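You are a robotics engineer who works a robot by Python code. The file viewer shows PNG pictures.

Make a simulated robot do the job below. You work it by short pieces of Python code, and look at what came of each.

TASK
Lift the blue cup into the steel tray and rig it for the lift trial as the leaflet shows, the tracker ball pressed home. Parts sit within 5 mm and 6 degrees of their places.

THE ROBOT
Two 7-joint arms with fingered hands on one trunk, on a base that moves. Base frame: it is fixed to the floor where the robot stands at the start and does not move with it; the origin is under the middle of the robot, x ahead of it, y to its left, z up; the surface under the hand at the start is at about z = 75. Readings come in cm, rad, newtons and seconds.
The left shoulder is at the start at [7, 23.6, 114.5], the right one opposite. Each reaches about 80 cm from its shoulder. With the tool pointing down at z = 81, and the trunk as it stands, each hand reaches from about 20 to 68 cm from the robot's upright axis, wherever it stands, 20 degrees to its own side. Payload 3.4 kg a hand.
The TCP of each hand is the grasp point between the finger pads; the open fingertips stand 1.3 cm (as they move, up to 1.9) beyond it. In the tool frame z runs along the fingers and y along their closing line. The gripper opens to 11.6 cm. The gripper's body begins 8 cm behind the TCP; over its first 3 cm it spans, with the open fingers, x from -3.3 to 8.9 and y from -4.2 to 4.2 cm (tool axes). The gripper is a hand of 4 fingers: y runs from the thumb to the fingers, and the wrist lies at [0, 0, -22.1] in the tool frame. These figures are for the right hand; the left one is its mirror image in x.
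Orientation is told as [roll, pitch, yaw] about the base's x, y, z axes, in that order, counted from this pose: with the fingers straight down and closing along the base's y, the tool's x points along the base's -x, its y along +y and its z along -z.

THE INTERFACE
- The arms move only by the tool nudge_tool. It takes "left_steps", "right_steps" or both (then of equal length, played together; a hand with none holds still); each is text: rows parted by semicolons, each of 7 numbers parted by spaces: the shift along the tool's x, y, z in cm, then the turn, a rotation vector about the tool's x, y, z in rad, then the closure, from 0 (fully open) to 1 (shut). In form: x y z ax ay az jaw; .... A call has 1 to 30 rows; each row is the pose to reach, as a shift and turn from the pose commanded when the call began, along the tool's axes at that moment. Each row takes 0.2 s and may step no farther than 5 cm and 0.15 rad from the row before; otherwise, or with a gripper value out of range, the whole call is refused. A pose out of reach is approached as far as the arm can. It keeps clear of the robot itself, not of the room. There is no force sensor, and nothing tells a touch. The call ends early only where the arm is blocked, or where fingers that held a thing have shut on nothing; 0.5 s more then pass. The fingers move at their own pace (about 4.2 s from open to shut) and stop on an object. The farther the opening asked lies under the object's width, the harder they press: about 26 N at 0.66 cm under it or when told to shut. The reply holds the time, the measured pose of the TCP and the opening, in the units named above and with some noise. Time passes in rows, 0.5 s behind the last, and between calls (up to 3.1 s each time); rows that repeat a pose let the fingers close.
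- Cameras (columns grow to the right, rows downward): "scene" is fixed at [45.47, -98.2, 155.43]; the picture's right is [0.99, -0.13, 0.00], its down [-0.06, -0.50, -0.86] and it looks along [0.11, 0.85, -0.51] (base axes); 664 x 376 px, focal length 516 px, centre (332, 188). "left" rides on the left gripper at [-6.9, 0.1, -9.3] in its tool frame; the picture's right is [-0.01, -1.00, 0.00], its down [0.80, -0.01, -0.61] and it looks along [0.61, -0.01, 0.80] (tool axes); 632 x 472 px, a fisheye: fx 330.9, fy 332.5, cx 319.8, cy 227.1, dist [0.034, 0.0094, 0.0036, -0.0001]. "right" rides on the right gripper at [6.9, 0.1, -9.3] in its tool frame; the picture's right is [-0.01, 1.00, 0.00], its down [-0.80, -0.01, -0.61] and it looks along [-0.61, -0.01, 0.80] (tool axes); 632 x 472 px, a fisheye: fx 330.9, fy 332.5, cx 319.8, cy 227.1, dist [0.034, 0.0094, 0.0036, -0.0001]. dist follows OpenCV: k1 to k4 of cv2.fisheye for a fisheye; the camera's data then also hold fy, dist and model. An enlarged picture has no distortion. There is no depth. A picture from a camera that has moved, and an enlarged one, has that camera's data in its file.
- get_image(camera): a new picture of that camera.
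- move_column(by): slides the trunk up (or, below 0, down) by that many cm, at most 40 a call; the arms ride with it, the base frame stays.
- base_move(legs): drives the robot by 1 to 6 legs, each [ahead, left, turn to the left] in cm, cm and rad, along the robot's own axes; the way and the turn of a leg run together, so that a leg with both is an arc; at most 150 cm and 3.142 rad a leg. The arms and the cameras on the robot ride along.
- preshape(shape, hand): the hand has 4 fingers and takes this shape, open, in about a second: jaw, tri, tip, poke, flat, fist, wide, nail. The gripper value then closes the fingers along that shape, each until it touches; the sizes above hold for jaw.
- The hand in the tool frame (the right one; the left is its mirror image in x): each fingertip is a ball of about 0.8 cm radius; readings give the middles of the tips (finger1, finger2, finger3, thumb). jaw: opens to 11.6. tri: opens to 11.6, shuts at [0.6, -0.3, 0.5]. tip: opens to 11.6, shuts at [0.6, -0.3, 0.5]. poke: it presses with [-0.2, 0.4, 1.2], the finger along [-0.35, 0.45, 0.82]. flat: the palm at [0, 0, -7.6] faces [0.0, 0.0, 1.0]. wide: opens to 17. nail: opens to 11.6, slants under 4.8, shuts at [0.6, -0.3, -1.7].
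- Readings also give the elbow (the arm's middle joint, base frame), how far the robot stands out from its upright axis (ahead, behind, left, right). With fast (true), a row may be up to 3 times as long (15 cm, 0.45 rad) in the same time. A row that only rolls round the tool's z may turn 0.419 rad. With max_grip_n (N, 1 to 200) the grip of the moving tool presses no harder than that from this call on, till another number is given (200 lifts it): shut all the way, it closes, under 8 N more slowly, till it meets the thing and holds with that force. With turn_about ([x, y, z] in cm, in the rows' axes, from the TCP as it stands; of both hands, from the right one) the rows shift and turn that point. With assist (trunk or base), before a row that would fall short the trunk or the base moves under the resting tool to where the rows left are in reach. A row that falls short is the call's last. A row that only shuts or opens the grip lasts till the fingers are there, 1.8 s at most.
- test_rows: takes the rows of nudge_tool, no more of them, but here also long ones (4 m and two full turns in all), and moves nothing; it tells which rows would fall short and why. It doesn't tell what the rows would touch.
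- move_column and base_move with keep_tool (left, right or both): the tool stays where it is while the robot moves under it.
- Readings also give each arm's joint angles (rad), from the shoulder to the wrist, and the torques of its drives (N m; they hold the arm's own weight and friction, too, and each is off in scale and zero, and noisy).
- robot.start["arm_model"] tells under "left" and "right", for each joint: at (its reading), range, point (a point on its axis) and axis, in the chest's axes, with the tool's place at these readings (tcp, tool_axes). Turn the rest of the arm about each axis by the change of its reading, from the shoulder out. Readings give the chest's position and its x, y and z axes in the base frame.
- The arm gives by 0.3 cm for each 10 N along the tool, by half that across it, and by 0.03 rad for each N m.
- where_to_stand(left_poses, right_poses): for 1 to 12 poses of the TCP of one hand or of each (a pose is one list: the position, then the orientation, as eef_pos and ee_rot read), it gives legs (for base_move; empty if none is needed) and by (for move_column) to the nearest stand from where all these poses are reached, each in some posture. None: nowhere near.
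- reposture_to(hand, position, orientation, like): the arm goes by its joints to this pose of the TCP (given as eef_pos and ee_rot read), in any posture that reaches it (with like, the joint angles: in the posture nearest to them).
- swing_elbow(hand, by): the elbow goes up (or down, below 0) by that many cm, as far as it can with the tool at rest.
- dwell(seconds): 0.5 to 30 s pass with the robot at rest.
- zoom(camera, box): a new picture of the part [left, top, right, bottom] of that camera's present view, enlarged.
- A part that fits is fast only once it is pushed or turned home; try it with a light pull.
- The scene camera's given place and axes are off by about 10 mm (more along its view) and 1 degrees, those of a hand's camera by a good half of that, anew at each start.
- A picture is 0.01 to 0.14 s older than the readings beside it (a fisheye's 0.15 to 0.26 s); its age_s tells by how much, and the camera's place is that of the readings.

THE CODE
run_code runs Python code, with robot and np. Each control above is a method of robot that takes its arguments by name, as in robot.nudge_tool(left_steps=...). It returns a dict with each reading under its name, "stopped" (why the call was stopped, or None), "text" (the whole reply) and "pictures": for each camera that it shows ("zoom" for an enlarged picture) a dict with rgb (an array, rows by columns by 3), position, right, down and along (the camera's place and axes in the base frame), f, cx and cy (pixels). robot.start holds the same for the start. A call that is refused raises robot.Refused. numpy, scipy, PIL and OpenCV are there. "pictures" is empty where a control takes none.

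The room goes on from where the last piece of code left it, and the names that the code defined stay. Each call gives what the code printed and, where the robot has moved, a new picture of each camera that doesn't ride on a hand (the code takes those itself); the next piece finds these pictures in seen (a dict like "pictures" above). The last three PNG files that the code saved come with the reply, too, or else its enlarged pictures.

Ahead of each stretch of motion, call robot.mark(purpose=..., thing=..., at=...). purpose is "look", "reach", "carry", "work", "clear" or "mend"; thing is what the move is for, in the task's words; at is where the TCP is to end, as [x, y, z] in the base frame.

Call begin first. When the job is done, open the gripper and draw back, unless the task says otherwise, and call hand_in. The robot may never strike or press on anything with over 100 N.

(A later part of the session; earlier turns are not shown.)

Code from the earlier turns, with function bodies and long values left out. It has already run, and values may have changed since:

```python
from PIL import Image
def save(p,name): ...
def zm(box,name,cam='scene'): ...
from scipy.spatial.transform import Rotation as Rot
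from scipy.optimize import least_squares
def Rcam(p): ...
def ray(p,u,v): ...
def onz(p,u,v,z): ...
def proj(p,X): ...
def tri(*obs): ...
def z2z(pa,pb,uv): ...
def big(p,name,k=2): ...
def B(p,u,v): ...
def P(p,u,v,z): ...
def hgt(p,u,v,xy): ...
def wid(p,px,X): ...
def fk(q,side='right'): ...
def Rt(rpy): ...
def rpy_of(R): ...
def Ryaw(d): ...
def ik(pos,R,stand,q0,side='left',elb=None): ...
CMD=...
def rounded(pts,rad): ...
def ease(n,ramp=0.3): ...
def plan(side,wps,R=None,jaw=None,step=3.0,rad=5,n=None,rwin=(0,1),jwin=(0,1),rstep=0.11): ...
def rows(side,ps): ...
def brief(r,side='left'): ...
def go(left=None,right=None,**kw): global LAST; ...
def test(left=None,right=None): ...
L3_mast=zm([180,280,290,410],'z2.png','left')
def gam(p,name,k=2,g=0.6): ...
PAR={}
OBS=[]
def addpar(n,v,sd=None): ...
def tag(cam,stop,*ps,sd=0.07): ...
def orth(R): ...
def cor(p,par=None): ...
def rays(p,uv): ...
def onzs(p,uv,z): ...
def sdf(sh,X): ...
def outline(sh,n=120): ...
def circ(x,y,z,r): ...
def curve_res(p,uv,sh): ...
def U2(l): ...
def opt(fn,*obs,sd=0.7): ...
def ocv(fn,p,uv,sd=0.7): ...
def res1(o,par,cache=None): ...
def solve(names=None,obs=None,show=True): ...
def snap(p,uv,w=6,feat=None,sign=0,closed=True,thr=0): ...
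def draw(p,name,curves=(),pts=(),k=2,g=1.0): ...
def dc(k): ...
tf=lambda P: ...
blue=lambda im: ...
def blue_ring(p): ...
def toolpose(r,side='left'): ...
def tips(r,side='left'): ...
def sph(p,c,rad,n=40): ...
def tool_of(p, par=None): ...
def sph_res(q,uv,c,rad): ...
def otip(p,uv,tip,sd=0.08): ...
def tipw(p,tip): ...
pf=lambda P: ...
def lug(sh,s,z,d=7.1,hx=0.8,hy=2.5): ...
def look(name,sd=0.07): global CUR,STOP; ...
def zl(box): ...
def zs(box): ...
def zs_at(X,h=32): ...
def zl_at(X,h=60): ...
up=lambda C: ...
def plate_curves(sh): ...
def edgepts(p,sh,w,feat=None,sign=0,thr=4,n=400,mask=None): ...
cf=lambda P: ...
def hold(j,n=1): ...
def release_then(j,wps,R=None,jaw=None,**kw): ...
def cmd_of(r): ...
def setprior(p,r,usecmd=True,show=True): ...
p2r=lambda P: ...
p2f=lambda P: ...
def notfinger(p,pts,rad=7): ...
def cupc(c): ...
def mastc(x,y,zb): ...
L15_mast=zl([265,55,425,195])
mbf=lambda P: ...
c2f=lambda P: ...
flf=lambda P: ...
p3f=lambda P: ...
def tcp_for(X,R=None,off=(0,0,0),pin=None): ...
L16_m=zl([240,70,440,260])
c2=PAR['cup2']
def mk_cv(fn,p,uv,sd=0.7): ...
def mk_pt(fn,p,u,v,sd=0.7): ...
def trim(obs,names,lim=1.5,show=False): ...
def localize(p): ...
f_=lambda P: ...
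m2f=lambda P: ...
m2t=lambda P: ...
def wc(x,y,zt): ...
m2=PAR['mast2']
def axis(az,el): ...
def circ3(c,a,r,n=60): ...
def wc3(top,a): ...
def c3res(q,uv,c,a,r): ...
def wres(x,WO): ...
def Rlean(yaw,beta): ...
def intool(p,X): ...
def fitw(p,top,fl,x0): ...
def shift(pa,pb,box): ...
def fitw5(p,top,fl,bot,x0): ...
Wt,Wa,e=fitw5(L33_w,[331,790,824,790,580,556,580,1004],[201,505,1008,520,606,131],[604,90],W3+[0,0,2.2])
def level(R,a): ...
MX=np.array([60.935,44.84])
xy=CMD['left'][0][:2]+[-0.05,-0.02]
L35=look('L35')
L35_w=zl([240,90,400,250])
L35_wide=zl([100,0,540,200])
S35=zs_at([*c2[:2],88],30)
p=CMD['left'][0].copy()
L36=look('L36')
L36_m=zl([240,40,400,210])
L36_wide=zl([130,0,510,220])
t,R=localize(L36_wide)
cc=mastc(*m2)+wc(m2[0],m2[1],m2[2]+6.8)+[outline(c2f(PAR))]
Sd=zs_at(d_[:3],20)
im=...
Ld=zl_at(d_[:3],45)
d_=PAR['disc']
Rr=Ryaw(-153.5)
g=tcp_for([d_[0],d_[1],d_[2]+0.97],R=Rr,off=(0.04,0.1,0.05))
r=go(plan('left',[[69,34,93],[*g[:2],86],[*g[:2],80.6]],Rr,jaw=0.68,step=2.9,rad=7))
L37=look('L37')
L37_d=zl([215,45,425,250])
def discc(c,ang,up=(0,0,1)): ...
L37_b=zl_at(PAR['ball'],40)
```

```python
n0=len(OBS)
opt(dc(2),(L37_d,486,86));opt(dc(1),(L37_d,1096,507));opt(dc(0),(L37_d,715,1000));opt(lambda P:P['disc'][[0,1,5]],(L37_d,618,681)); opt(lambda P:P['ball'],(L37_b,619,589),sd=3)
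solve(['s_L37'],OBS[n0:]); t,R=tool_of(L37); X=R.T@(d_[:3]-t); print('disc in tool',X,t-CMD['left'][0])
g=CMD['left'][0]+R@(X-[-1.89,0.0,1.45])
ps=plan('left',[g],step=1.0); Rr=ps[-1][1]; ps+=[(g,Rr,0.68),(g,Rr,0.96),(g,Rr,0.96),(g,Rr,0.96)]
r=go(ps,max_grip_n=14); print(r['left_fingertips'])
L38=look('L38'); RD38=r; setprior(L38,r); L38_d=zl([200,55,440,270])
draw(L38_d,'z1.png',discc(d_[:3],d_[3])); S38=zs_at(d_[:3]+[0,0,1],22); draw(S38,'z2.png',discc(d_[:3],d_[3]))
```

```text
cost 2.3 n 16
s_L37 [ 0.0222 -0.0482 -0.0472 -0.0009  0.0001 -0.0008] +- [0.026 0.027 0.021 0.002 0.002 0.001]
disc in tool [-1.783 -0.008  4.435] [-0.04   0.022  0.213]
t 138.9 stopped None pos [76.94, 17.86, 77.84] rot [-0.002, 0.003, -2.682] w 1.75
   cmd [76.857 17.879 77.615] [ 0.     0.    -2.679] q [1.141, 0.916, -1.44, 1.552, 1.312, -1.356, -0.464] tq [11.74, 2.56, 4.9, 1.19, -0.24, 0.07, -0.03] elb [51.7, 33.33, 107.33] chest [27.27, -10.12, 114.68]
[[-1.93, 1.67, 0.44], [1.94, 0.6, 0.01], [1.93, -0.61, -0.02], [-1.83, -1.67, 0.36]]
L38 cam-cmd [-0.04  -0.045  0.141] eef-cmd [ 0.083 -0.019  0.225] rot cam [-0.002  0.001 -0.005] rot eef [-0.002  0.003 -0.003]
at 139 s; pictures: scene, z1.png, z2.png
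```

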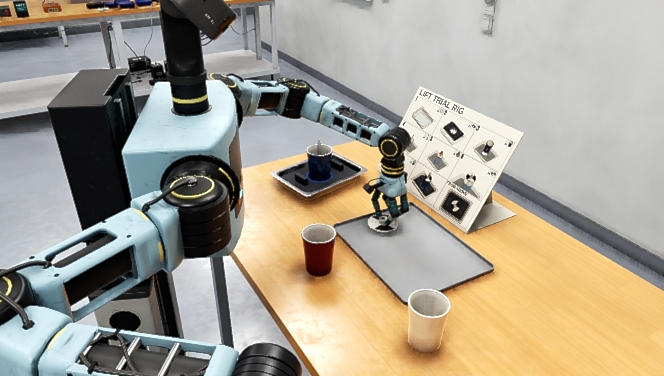

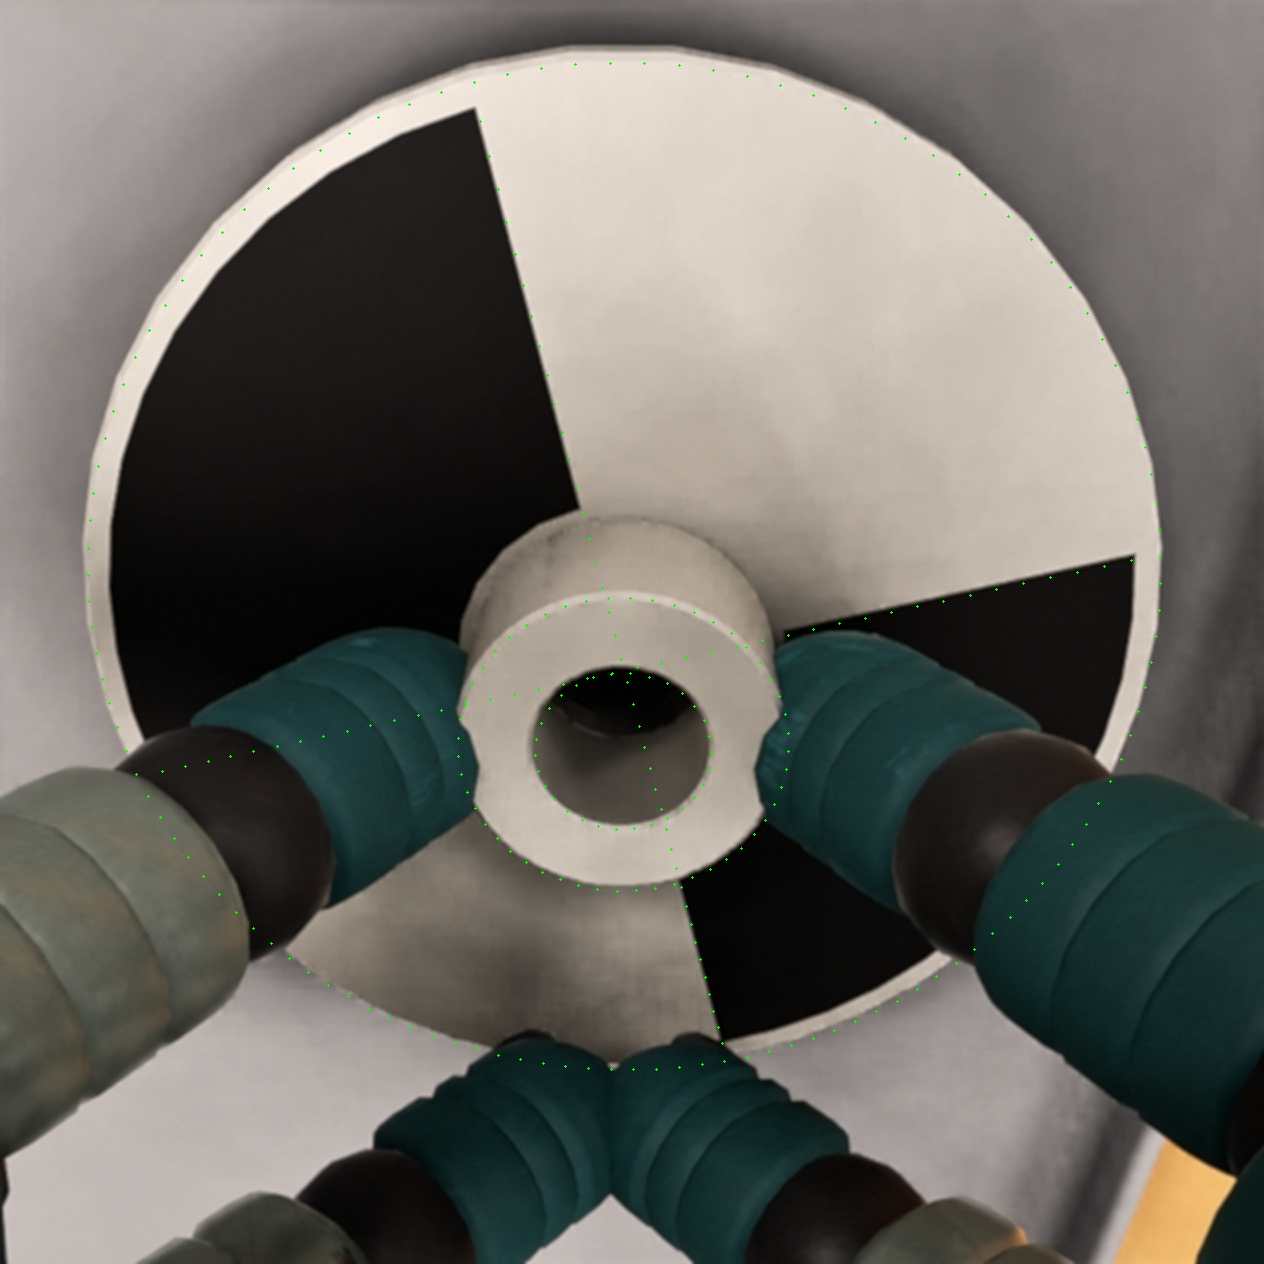

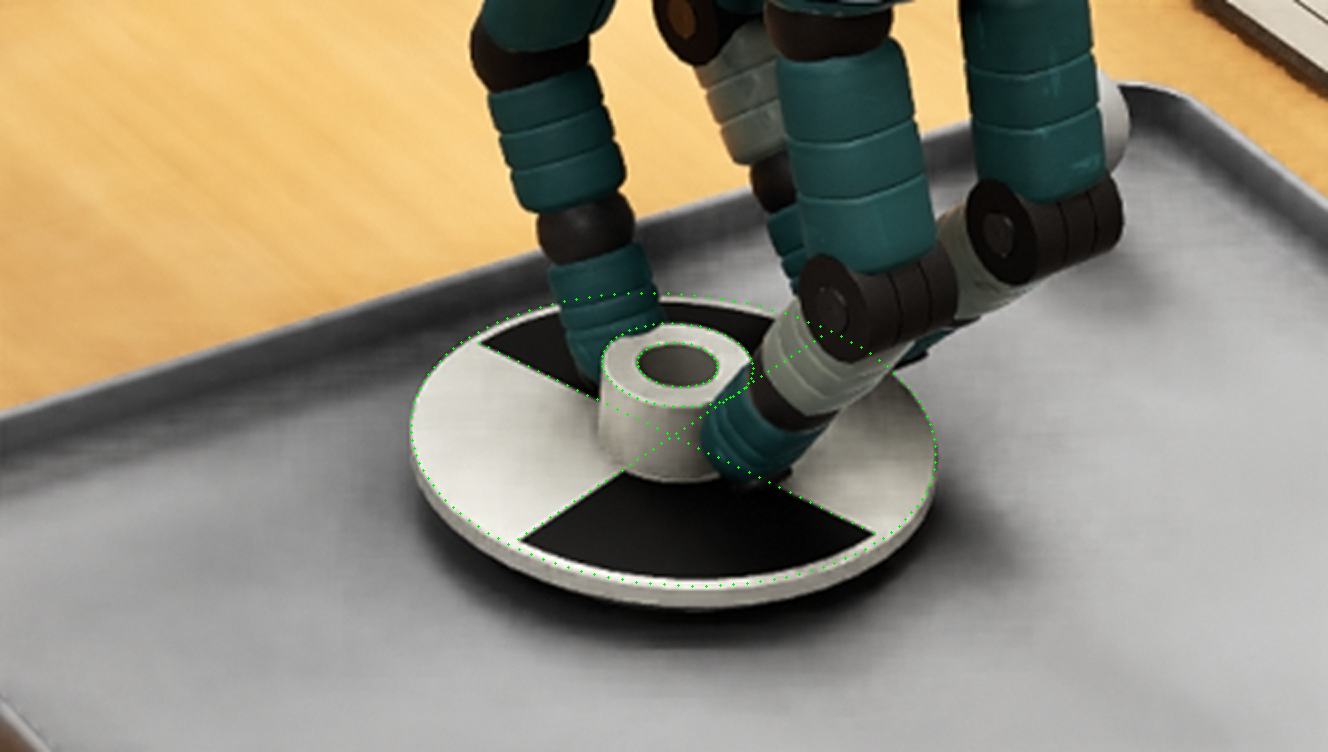

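```python
robot.mark(purpose='carry',thing='target disc onto the mast and the cup',at=[62.7,45.5,87.7])
p0=CMD['left'][0]
r=go(plan('left',[p0+[0,0,2.5]],n=6)); print(r['left_fingertips'])
L39=look('L39'); RD39=r; setprior(L39,r); L39_d=zl([200,55,440,270])
print(shift(L38_d,L39_d,(470,580,770,890)),shift(L38_d,L39_d,(400,60,560,200)))
big(L39_d,'z1.png'); S39=zs_at(d_[:3]+[0,0,3],22); draw(S39,'z2.png',discc(d_[:3]+[0,0,2.45],d_[3]))
```

```text
t 140.9 stopped None pos [76.88, 17.89, 80.15] rot [-0.004, 0.004, -2.682] w 1.7
   cmd [76.857 17.879 80.115] [ 0.     0.    -2.679] q [1.173, 0.939, -1.417, 1.599, 1.328, -1.41, -0.449] tq [15.36, 2.18, 6.74, 1.62, -0.01, -0.14, 0.0] elb [51.48, 33.97, 107.93] chest [27.43, -10.03, 114.82]
[[-1.93, 1.67, 0.44], [1.94, 0.53, 0.1], [1.85, -0.45, 0.07], [-1.83, -1.62, 0.45]]
L39 cam-cmd [0.044 0.008 0.065] eef-cmd [0.023 0.011 0.035] rot cam [-0.002  0.003 -0.004] rot eef [-0.004  0.004 -0.003]
(-8, 0, 0.92) (-18, 6, 0.97)
at 141 s; pictures: scene, z1.png, z2.png
```

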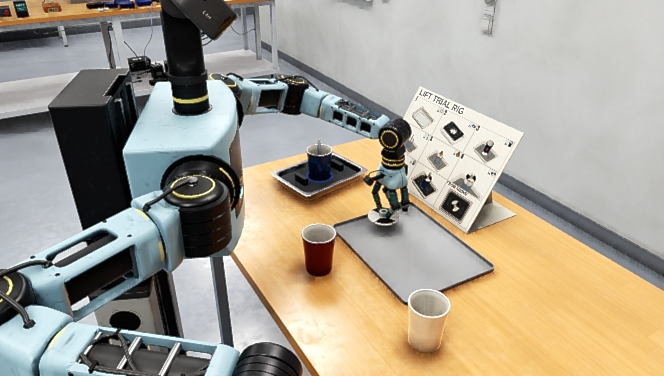

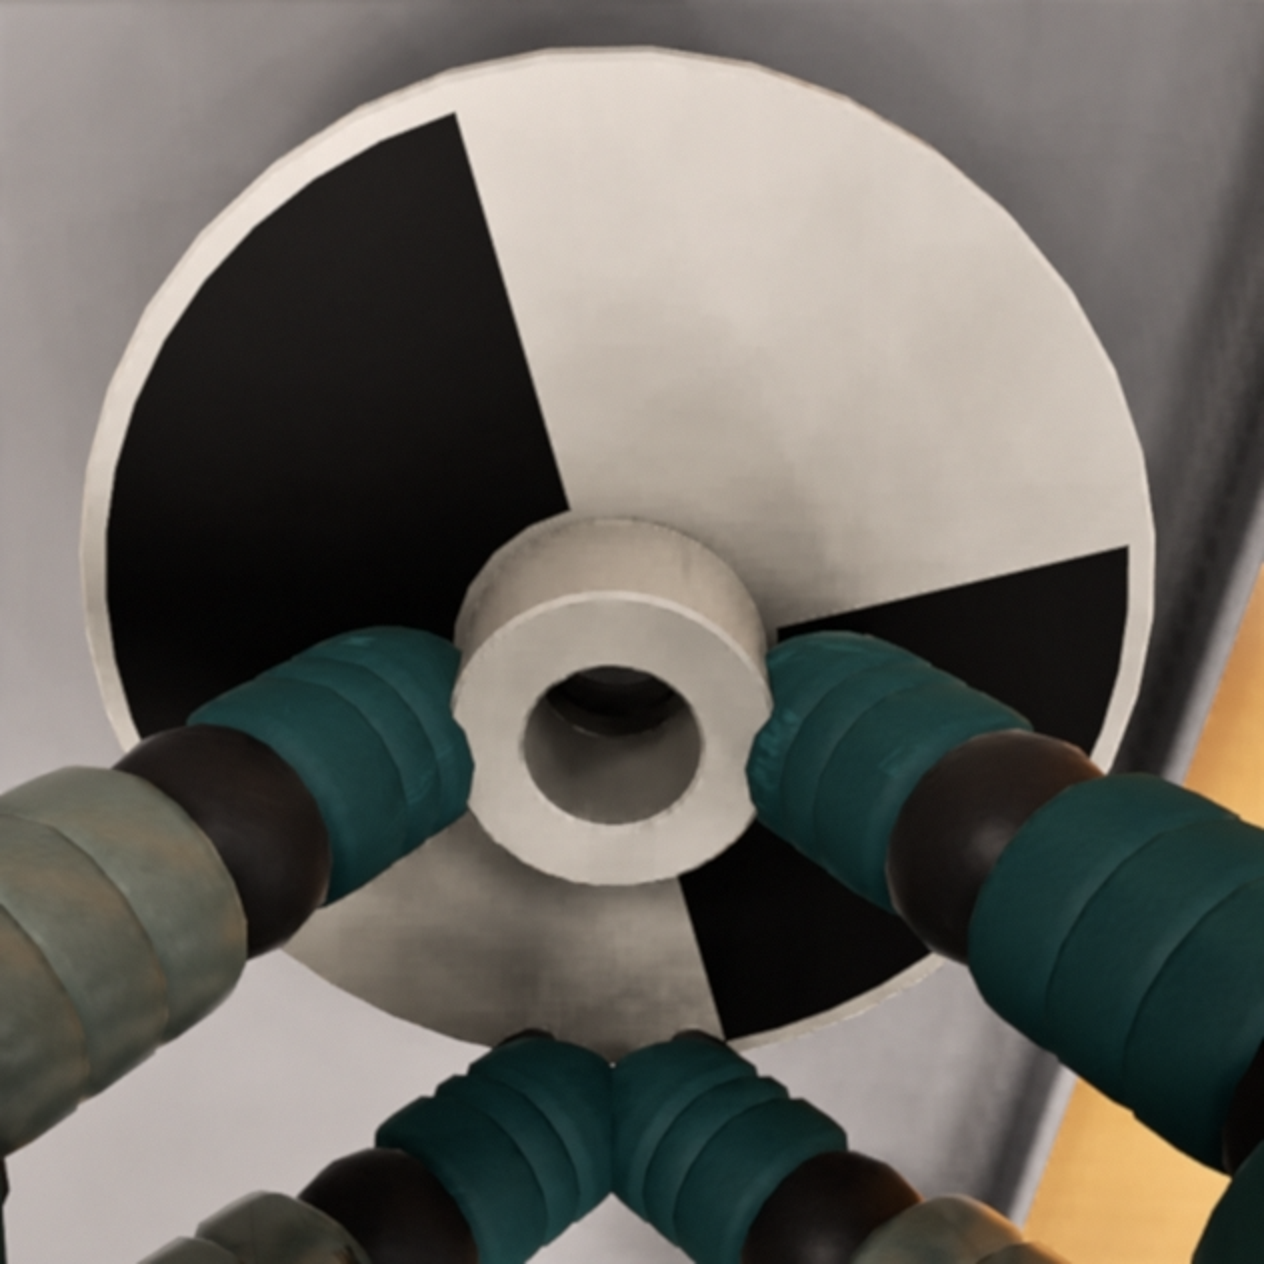

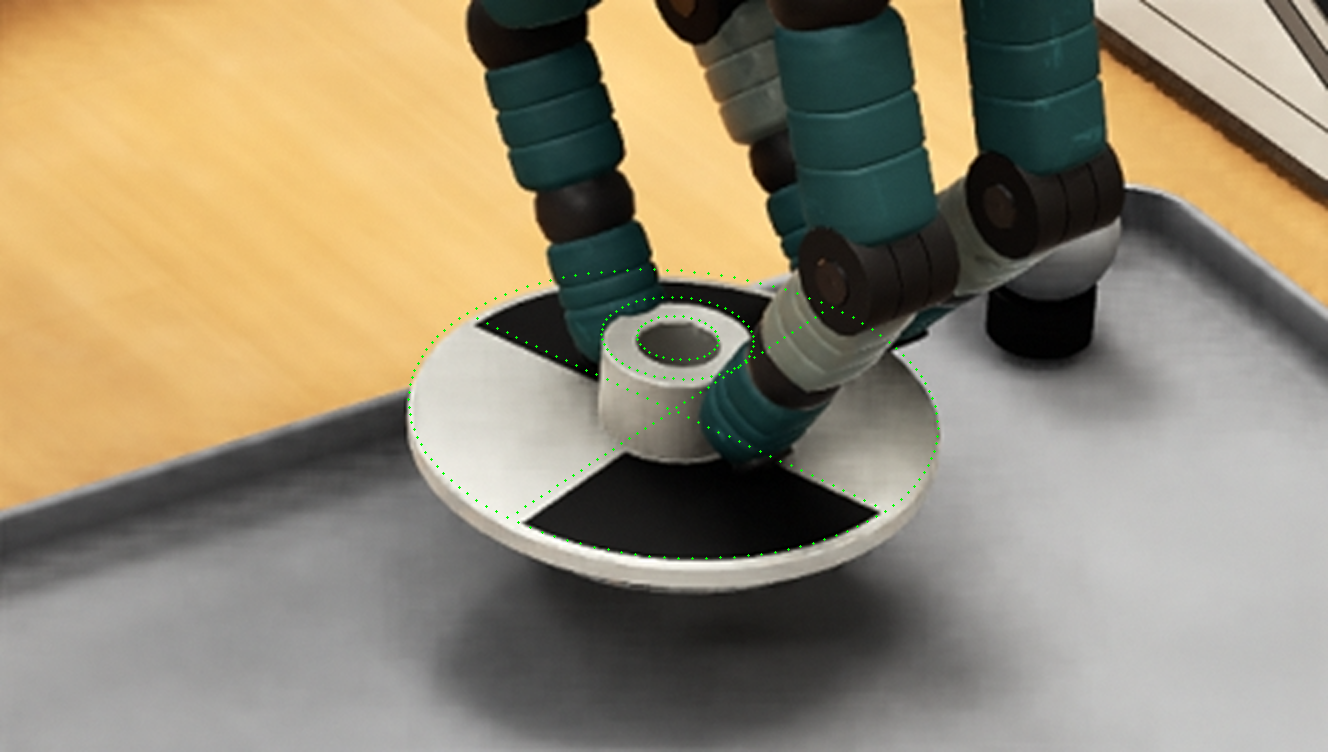

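```python
def fitdisc(obs,x0):
    # obs: (pic,key,u,v); key 0..3 sector corners, 'h' hub top centre
    def pt(x,k):
        Rm=Rot.from_rotvec([x[4],x[5],0]).as_matrix()
        return x[:3]+Rm@(np.array([0,0,1.368]) if k=='h' else 3.982*np.array([np.cos(x[3]+k*np.pi/2),np.sin(x[3]+k*np.pi/2),0]))
    s=least_squares(lambda x:np.concatenate([(proj(cor(p),pt(x,k))-U2([u,v])).ravel() for p,k,u,v in obs]+[x[4:]/0.03]),np.r_[x0,0,0]); return s.x,round(s.fun.std(),2)
x,e=fitdisc([(L39_d,2,456,112),(L39_d,1,1129,545),(L39_d,0,725,1041),(L39_d,'h',612,747)],np.r_[d_[:2],78.8,0.7]); print(x,e)
t,R=tool_of(L39); Dt=R.T@(x[:3]-t); dang=x[3]-rpy_of(R)[2]; print(Dt,np.degrees(0.579-dang))
Rn=Ryaw(np.degrees(0.579-dang)); g=np.r_[MX,89.55+1.03+1.3]-Rn@Dt-[0.07,0.13,0.15]; p0=CMD['left'][0]; print(g)
r=go(plan('left',[[75.5,20,89],[67,35,94.8],[*g[:2],94.8],g],Rn,step=2.3,rad=7)); print(r['left_fingertips'])
L40=look('L40'); RD40=r; setprior(L40,r); L40_d=zl([200,55,440,270]); L40_wide=zl([130,0,510,220])
print(shift(L39_d,L40_d,(470,580,770,890)),shift(L39_d,L40_d,(400,80,560,200)),shift(L39_d,L40_d,(1050,500,1150,620)))
t,R=localize(L40_wide); S40=zs_at([*c2[:2],90],30)
c=t+R@Dt; print(c)
cc=discc(c,rpy_of(R)[2]+dang)+mastc(*m2)+[outline(c2f(PAR))]
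draw(L40_wide,'z1.png',cc+[outline(p3f(PAR),300),outline(PAR['tray'],300)]); im=draw(S40,None,cc,k=4); Image.fromarray(im[300:1200,800:1900]).save('z2.png')
```

```text
[75.104 17.021 78.797  0.717  0.014  0.002] 0.23
[-1.983 -0.009  1.352] -161.6545613445647
[62.75  45.326 93.082]
t 146.3 stopped None pos [62.63, 45.54, 93.15] rot [-0.004, 0.001, -2.825] w 1.53
   cmd [62.75  45.326 93.082] [ 0.     0.    -2.821] q [1.321, 1.751, -1.337, 1.695, 1.609, -1.553, -1.304] tq [5.63, 2.42, 6.51, 0.15, -0.07, -0.01, 0.01] elb [32.6, 41.06, 115.93] chest [27.24, -10.05, 114.62]
[[-1.93, 1.67, 0.44], [1.94, 0.53, 0.1], [1.85, -0.45, 0.07], [-1.83, -1.62, 0.45]]
L40 cam-cmd [-0.102  0.201  0.147] eef-cmd [-0.12   0.214  0.068] rot cam [-0.003  0.001 -0.004] rot eef [-0.004  0.001 -0.004]
(2, -2, 0.89) (-4, 0, 0.98) (-4, -8, 0.98)
loc [97, 76] [0.14, 0.55] tool [62.657 45.519 93.254] -cmd [-0.093  0.193  0.172] rpy [-0.004  0.002 -2.824]
[60.77  44.914 91.899]
at 146 s; pictures: scene, z1.png, z2.png
```

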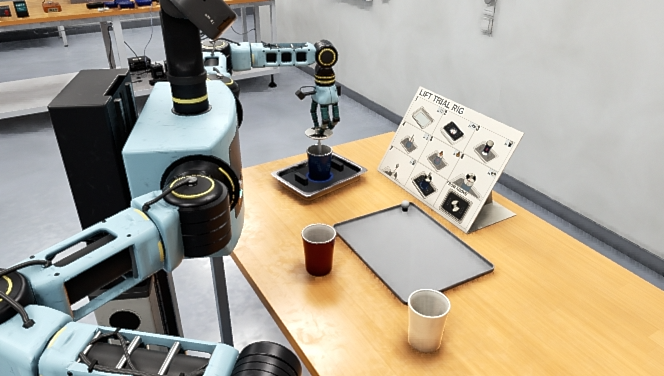

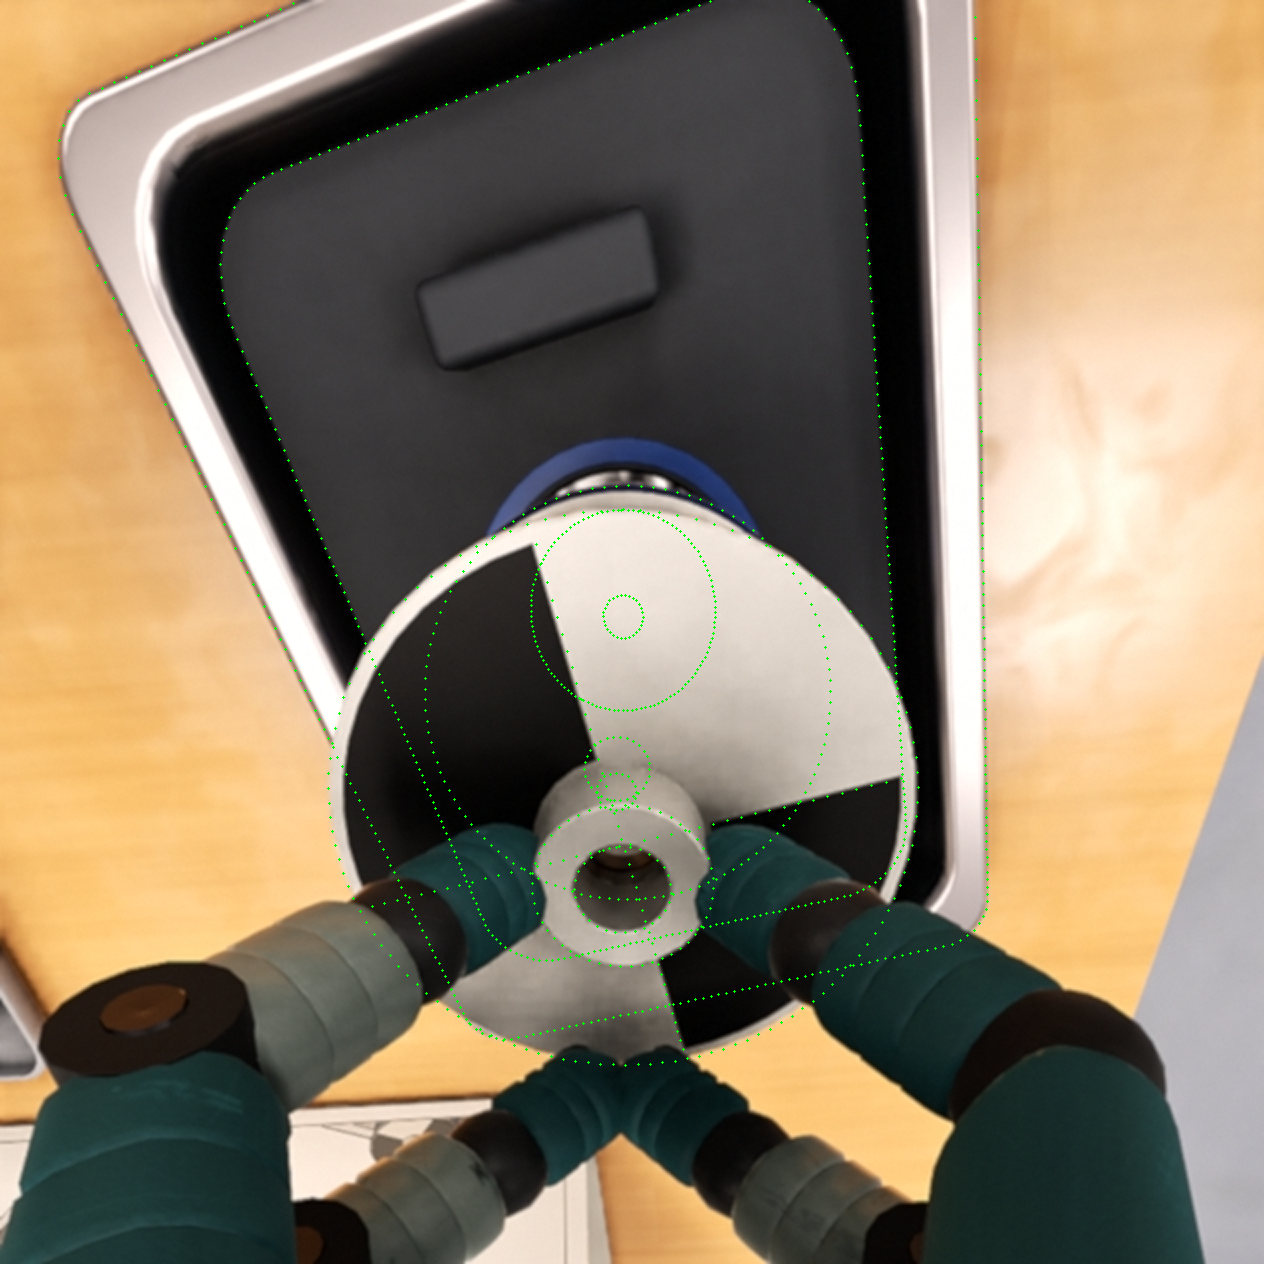

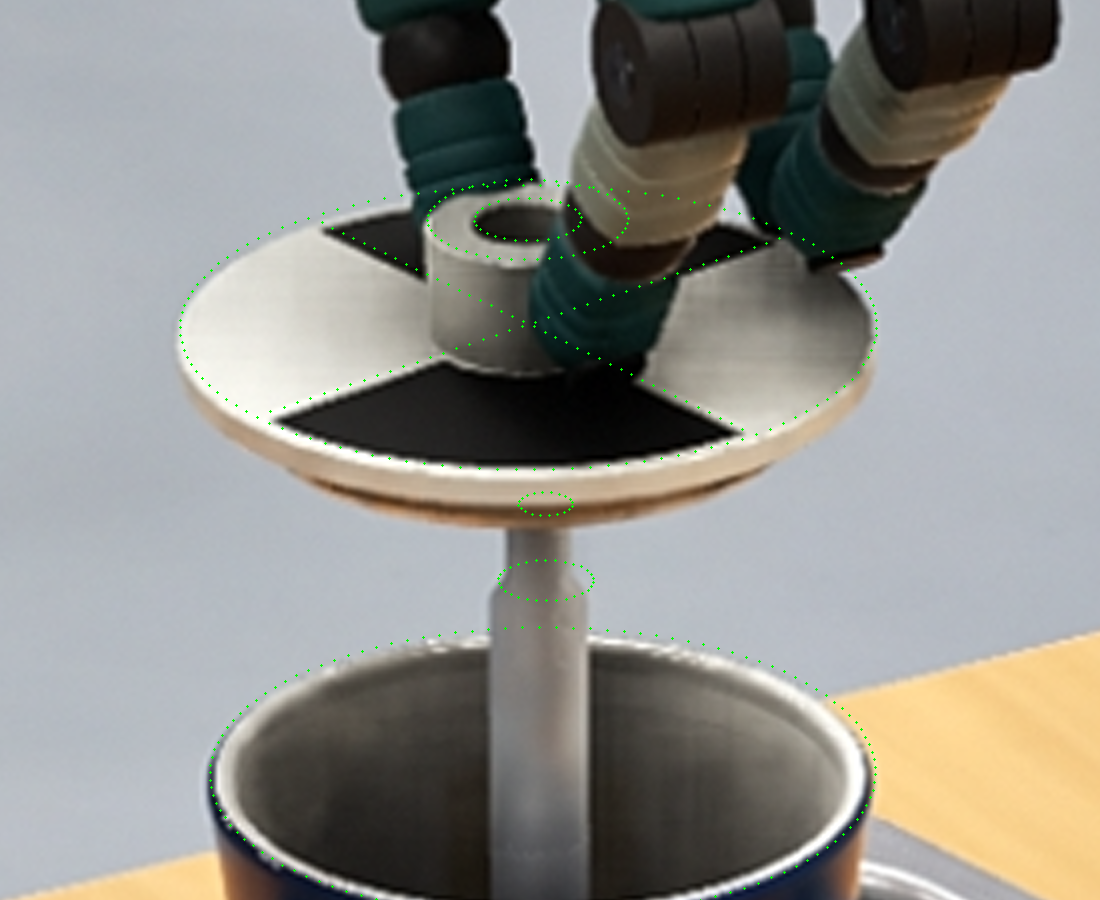

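```python
xy=CMD['left'][0][:2]+[0.14,-0.06]; Rn=Rot.from_euler('z',-0.005).as_matrix()@CMD['left'][1]
r=go(plan('left',[[*xy,92.4],[*xy,89],[xy[0],xy[1]+0.03,87.5]],Rn,step=0.55,rad=0.3,rwin=(0,0.2))); print(r['left_fingertips'])
L41=look('L41'); RD41=r; setprior(L41,r); L41_d=zl([200,55,440,270]); L41_wide=zl([100,0,540,200])
print(shift(L39_d,L41_d,(400,80,560,200)),shift(L39_d,L41_d,(1050,500,1150,620)))
t,R=localize(L41_wide); S41=zs_at([*c2[:2],88],30)
c=t+R@Dt; print(c)
cc=discc(c,0.579)+[outline(c2f(PAR))]
draw(L41_d,'z1.png',cc); im=draw(S41,None,cc,k=4); Image.fromarray(im[300:1200,800:1900]).save('z2.png')
```

```text
t 149.4 stopped None pos [62.91, 45.36, 87.6] rot [-0.004, 0.0, -2.825] w 1.52
   cmd [62.89  45.296 87.5  ] [ 0.     0.    -2.826] q [1.239, 1.723, -1.426, 1.674, 1.597, -1.384, -1.299] tq [5.93, 2.73, 6.77, -0.5, 0.0, 0.24, -0.03] elb [33.39, 41.05, 115.73] chest [27.22, -10.05, 114.62]
[[-1.93, 1.67, 0.44], [1.94, 0.53, 0.1], [1.85, -0.45, 0.07], [-1.97, -1.63, 0.5]]
L41 cam-cmd [0.056 0.126 0.186] eef-cmd [0.02  0.064 0.1  ] rot cam [-0.004 -0.001  0.002] rot eef [-0.004  0.     0.001]
(-4, 0, 0.99) (-2, -10, 0.97)
loc [124, 86] [0.27, 0.45] tool [62.93  45.395 87.784] -cmd [0.039 0.099 0.284] rpy [-0.004 -0.    -2.824]
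[61.041 44.789 86.433]
at 149 s; pictures: scene, z1.png, z2.png
```

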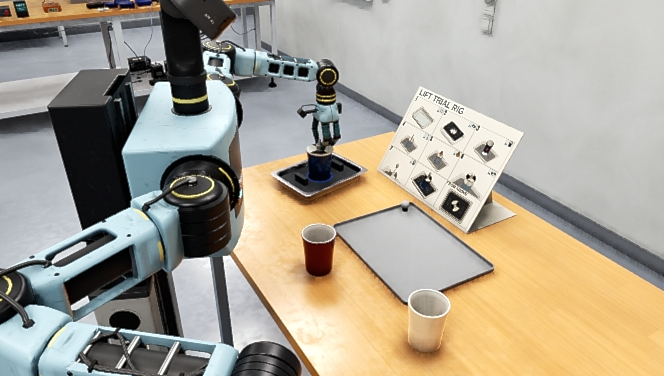

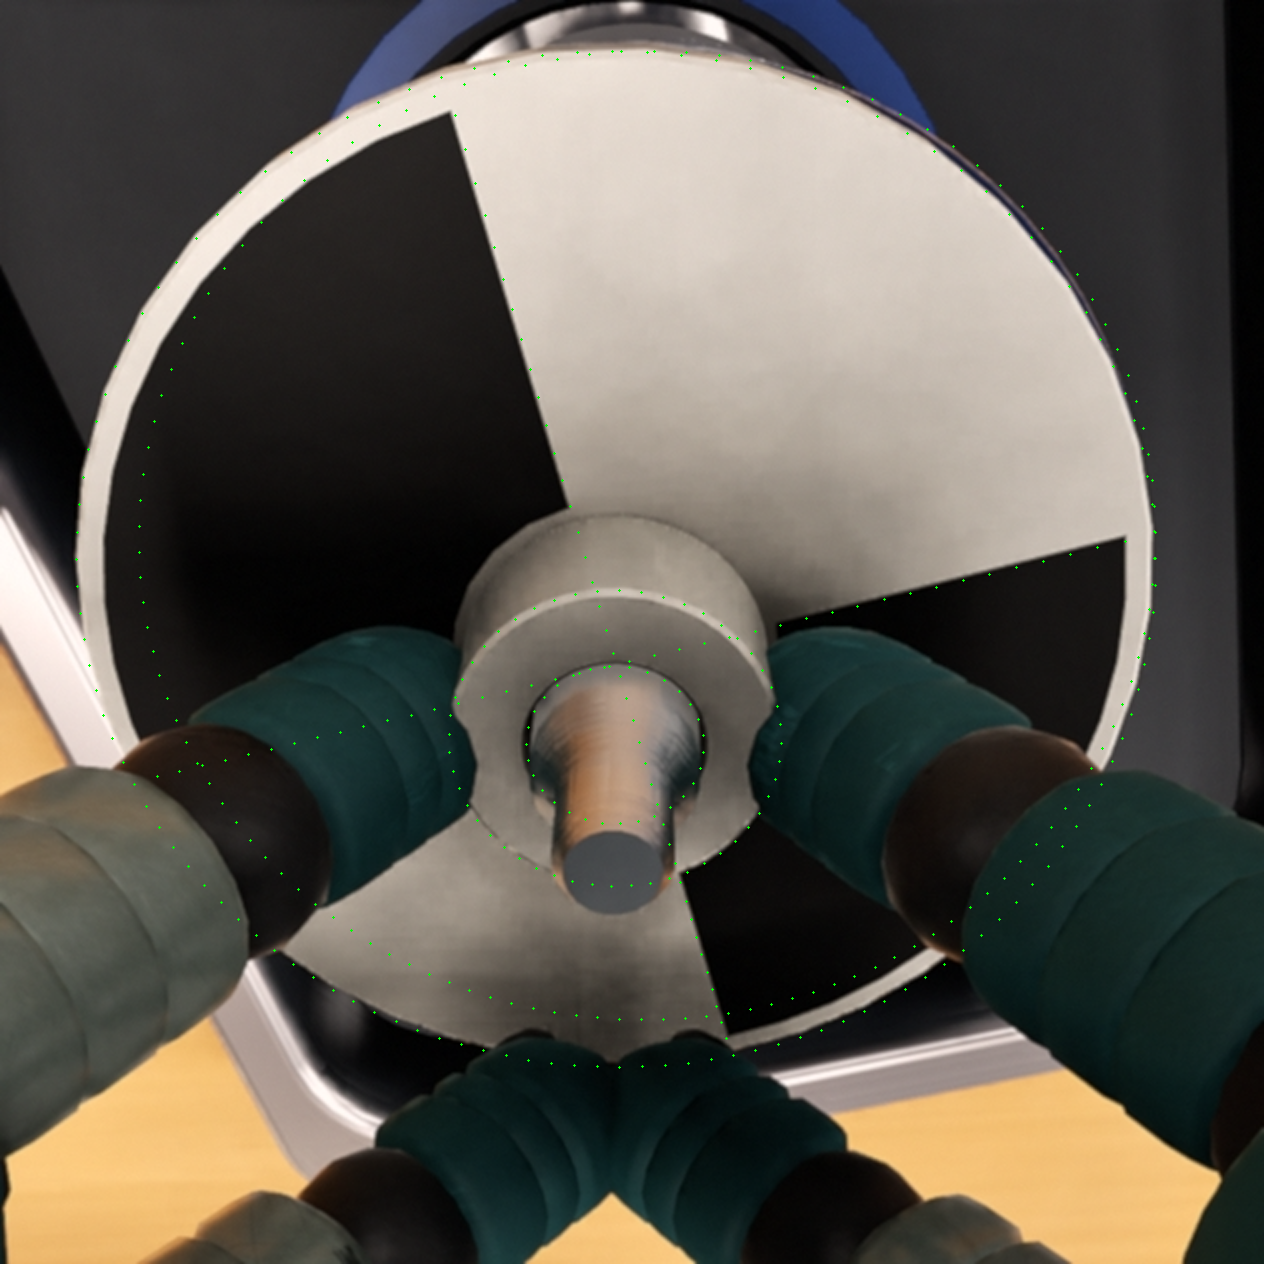

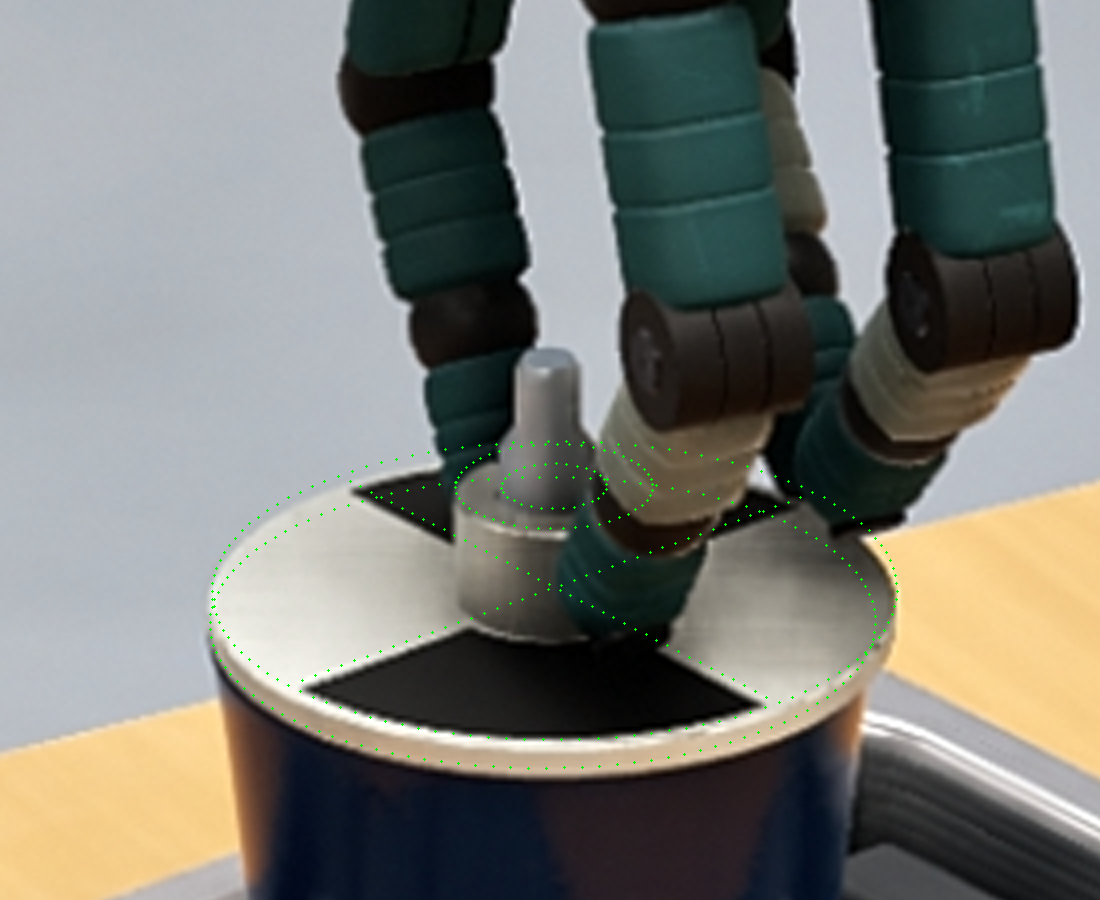

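```python
p=CMD['left'][0]+[-0.1,0.08,-0.02]; Rr=CMD['left'][1]
robot.mark(purpose='clear',thing='target disc',at=[float(p[0]),float(p[1]),93.5])
ps=[(p,Rr,0.96),(p,Rr,0.96),(p,Rr,0.82),(p+[0,0,0.06],Rr,0.78),(p+[0,0,0.2],Rr,0.74),(p+[0,0,0.45],Rr,0.70)]+[(p+[0,0,dz],Rr,0.68) for dz in (1.0,2.0,3.4,4.8,5.7,6.0)]
r=go(ps)
L42=look('L42'); RD42=r; setprior(L42,r); L42_m=zl([230,25,410,210]); L42_wide=zl([130,0,510,220])
t,R=localize(L42_wide); S42=zs_at([*c2[:2],88],30)
cc=discc(np.r_[MX,86.33],0.579)+[outline(circ(*MX,89.55,0.33),20)]
draw(L42_m,'z1.png',cc); im=draw(S42,None,cc,k=4); Image.fromarray(im[300:1200,800:1900]).save('z2.png')
```

```text
t 152.9 stopped None pos [62.81, 45.33, 93.58] rot [-0.004, 0.001, -2.825] w 3.79
   cmd [62.79  45.376 93.48 ] [ 0.     0.    -2.826] q [1.29, 1.749, -1.299, 1.693, 1.614, -1.559, -1.3] tq [6.56, 2.63, 6.96, -0.69, -0.06, -0.19, 0.0] elb [32.61, 41.21, 115.98] chest [27.23, -10.05, 114.62]
L42 cam-cmd [0.042 0.108 0.054] eef-cmd [ 0.02  -0.046  0.1  ] rot cam [-0.004  0.001  0.001] rot eef [-0.004  0.001  0.001]
loc [155, 107] [0.25, 0.51] tool [62.827 45.403 93.44 ] -cmd [ 0.037  0.027 -0.04 ] rpy [-0.004  0.    -2.825]
at 153 s; pictures: scene, z1.png, z2.png
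```

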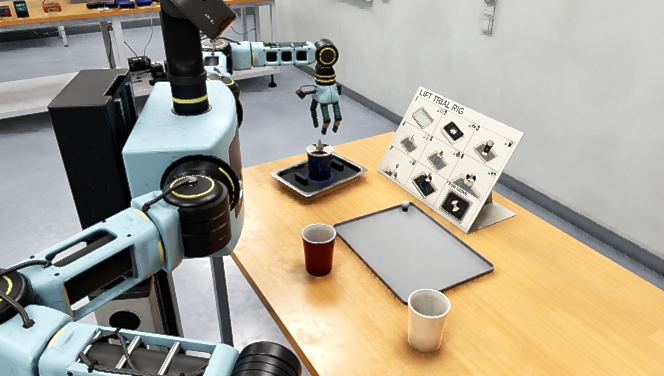

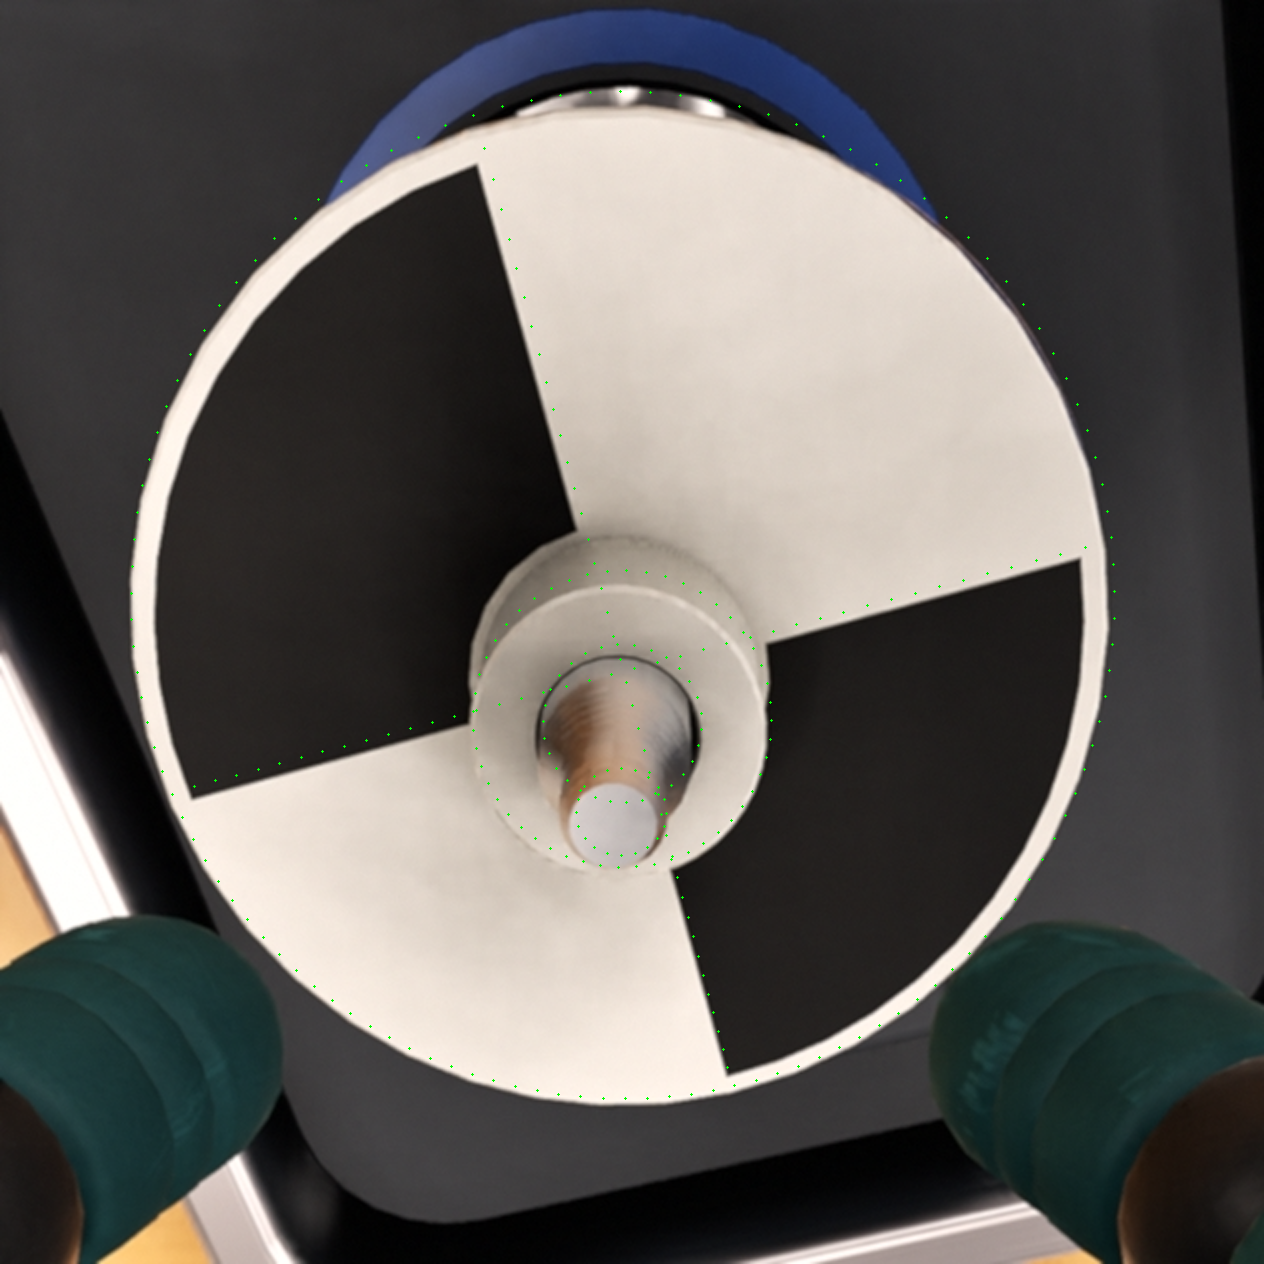

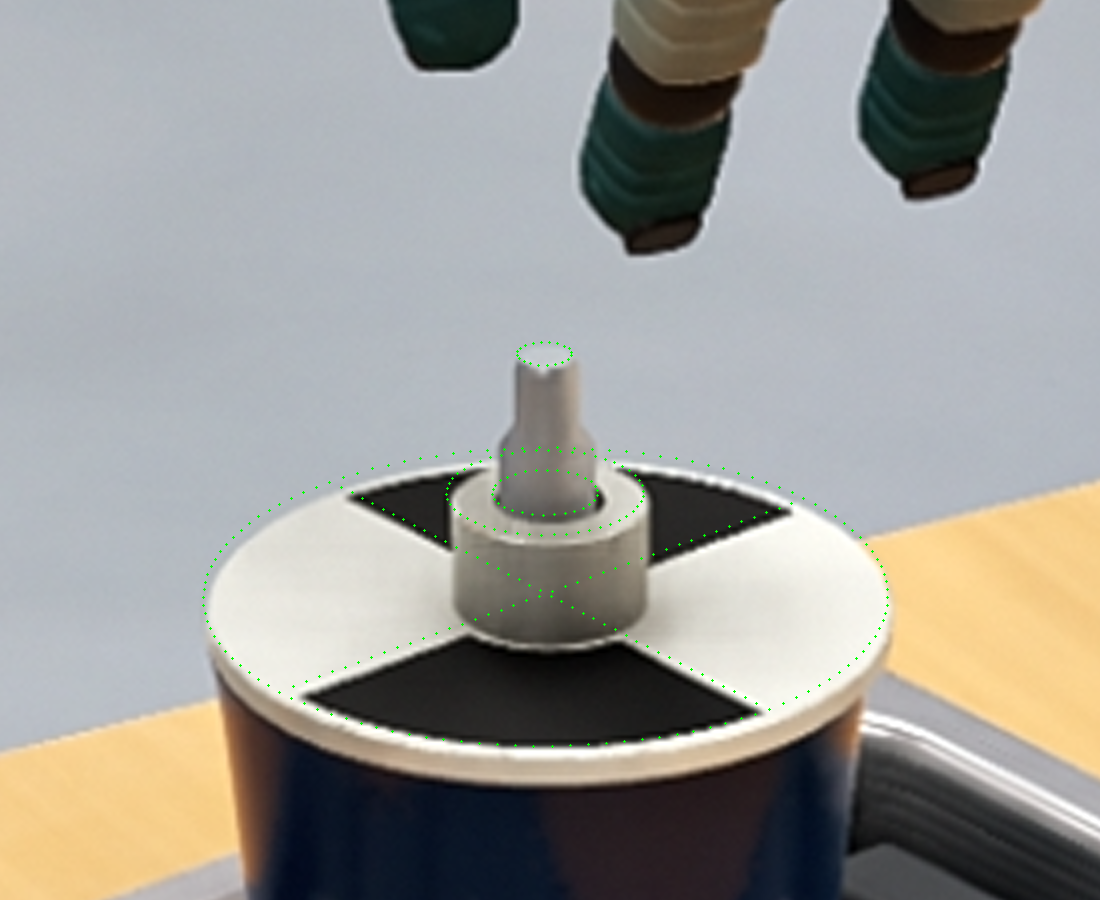

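```python
Sx=lambda u,v:((u+800+.5)/2-.5,(v+300+.5)/2-.5)   # crop of the 4x picture -> 2x coordinates
addpar('disc2',[*MX,86.28,0.579]); addpar('tip',[*MX,89.52])
def d2(k): return lambda P:P['disc2'][:3]+P['disc'][4]*np.array([np.cos(P['disc2'][3]+k*np.pi/2),np.sin(P['disc2'][3]+k*np.pi/2),0])
ob=[mk_pt(d2(2),L42_m,478,163),mk_pt(d2(1),L42_m,1081,557),mk_pt(d2(0),L42_m,727,1076),mk_pt(d2(3),L42_m,190,800),mk_pt(lambda P:P['tip'],L42_m,614,826),
    mk_pt(d2(2),S42,*Sx(297,697)),mk_pt(d2(3),S42,*Sx(765,713)),mk_pt(d2(0),S42,*Sx(795,511)),mk_pt(d2(1),S42,*Sx(344,497)),mk_pt(lambda P:P['tip'],S42,*Sx(546,357))]
pp=notfinger(L42_wide,edgepts(L42_wide,p3f(PAR),3,lambda im:np.minimum(im.mean(2),75),-1,3,n=200),4); ob.append(mk_cv(p3f,L42_wide,pp,0.5))
solve(['disc2','tip','s_L42'],ob); print([round(float(np.sqrt(np.mean(res1(o,PAR)**2))),2) for o in ob])
print('disc turn vs tray',np.degrees(PAR['disc2'][3]-PAR['tray'][3]),'off tray centre',PAR['disc2'][:2]-PAR['tray'][:2])
for z in (76.0,76.2,76.4,76.6):
    A=onzs(cor(L15_mast),U2([1255,100,1200,500]),z); Bq=onzs(cor(L3_mast),U2([1100,634]),z); d=A[1]-A[0]; d/=np.linalg.norm(d); print(z,np.cross(d,Bq[0]-A[0])[2],np.cross(d,PAR['ball']-A[0])[2])
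q=cor(L16_m); print('ball r',sph_res(q,U2([944,235,1188,215,1100,103,1055,355]),PAR['ball'],0))
Sl=zs([408,170,442,200]); big(Sl,'z1.png')
```

```text
cost 11.2 n 182
disc2 [61.0087 44.8305 86.2255  0.5848] +- [0.013 0.02  0.02  0.002]
tip [60.9841 44.8026 89.5276] +- [0.022 0.027 0.04 ]
s_L42 [-0.0825 -0.177   0.0873 -0.0008  0.0005 -0.0009] +- [0.039 0.028 0.023 0.001 0.001 0.001]
[0.15, 0.44, 0.34, 0.81, 0.12, 0.62, 0.47, 0.33, 0.44, 0.43, 0.35]
disc turn vs tray 0.08789959266371433 off tray centre [ 0.041 -0.229]
76.0 0.32862123684062017 -2.346571271403417
76.2 0.06724804684193394 -2.287270624304338
76.4 -0.1941251431567569 -2.227969977205259
76.6 -0.4554983331554152 -2.168669330106182
ball r [1.247 1.138 1.168 1.207]
at 153 s; pictures: z1.png
```

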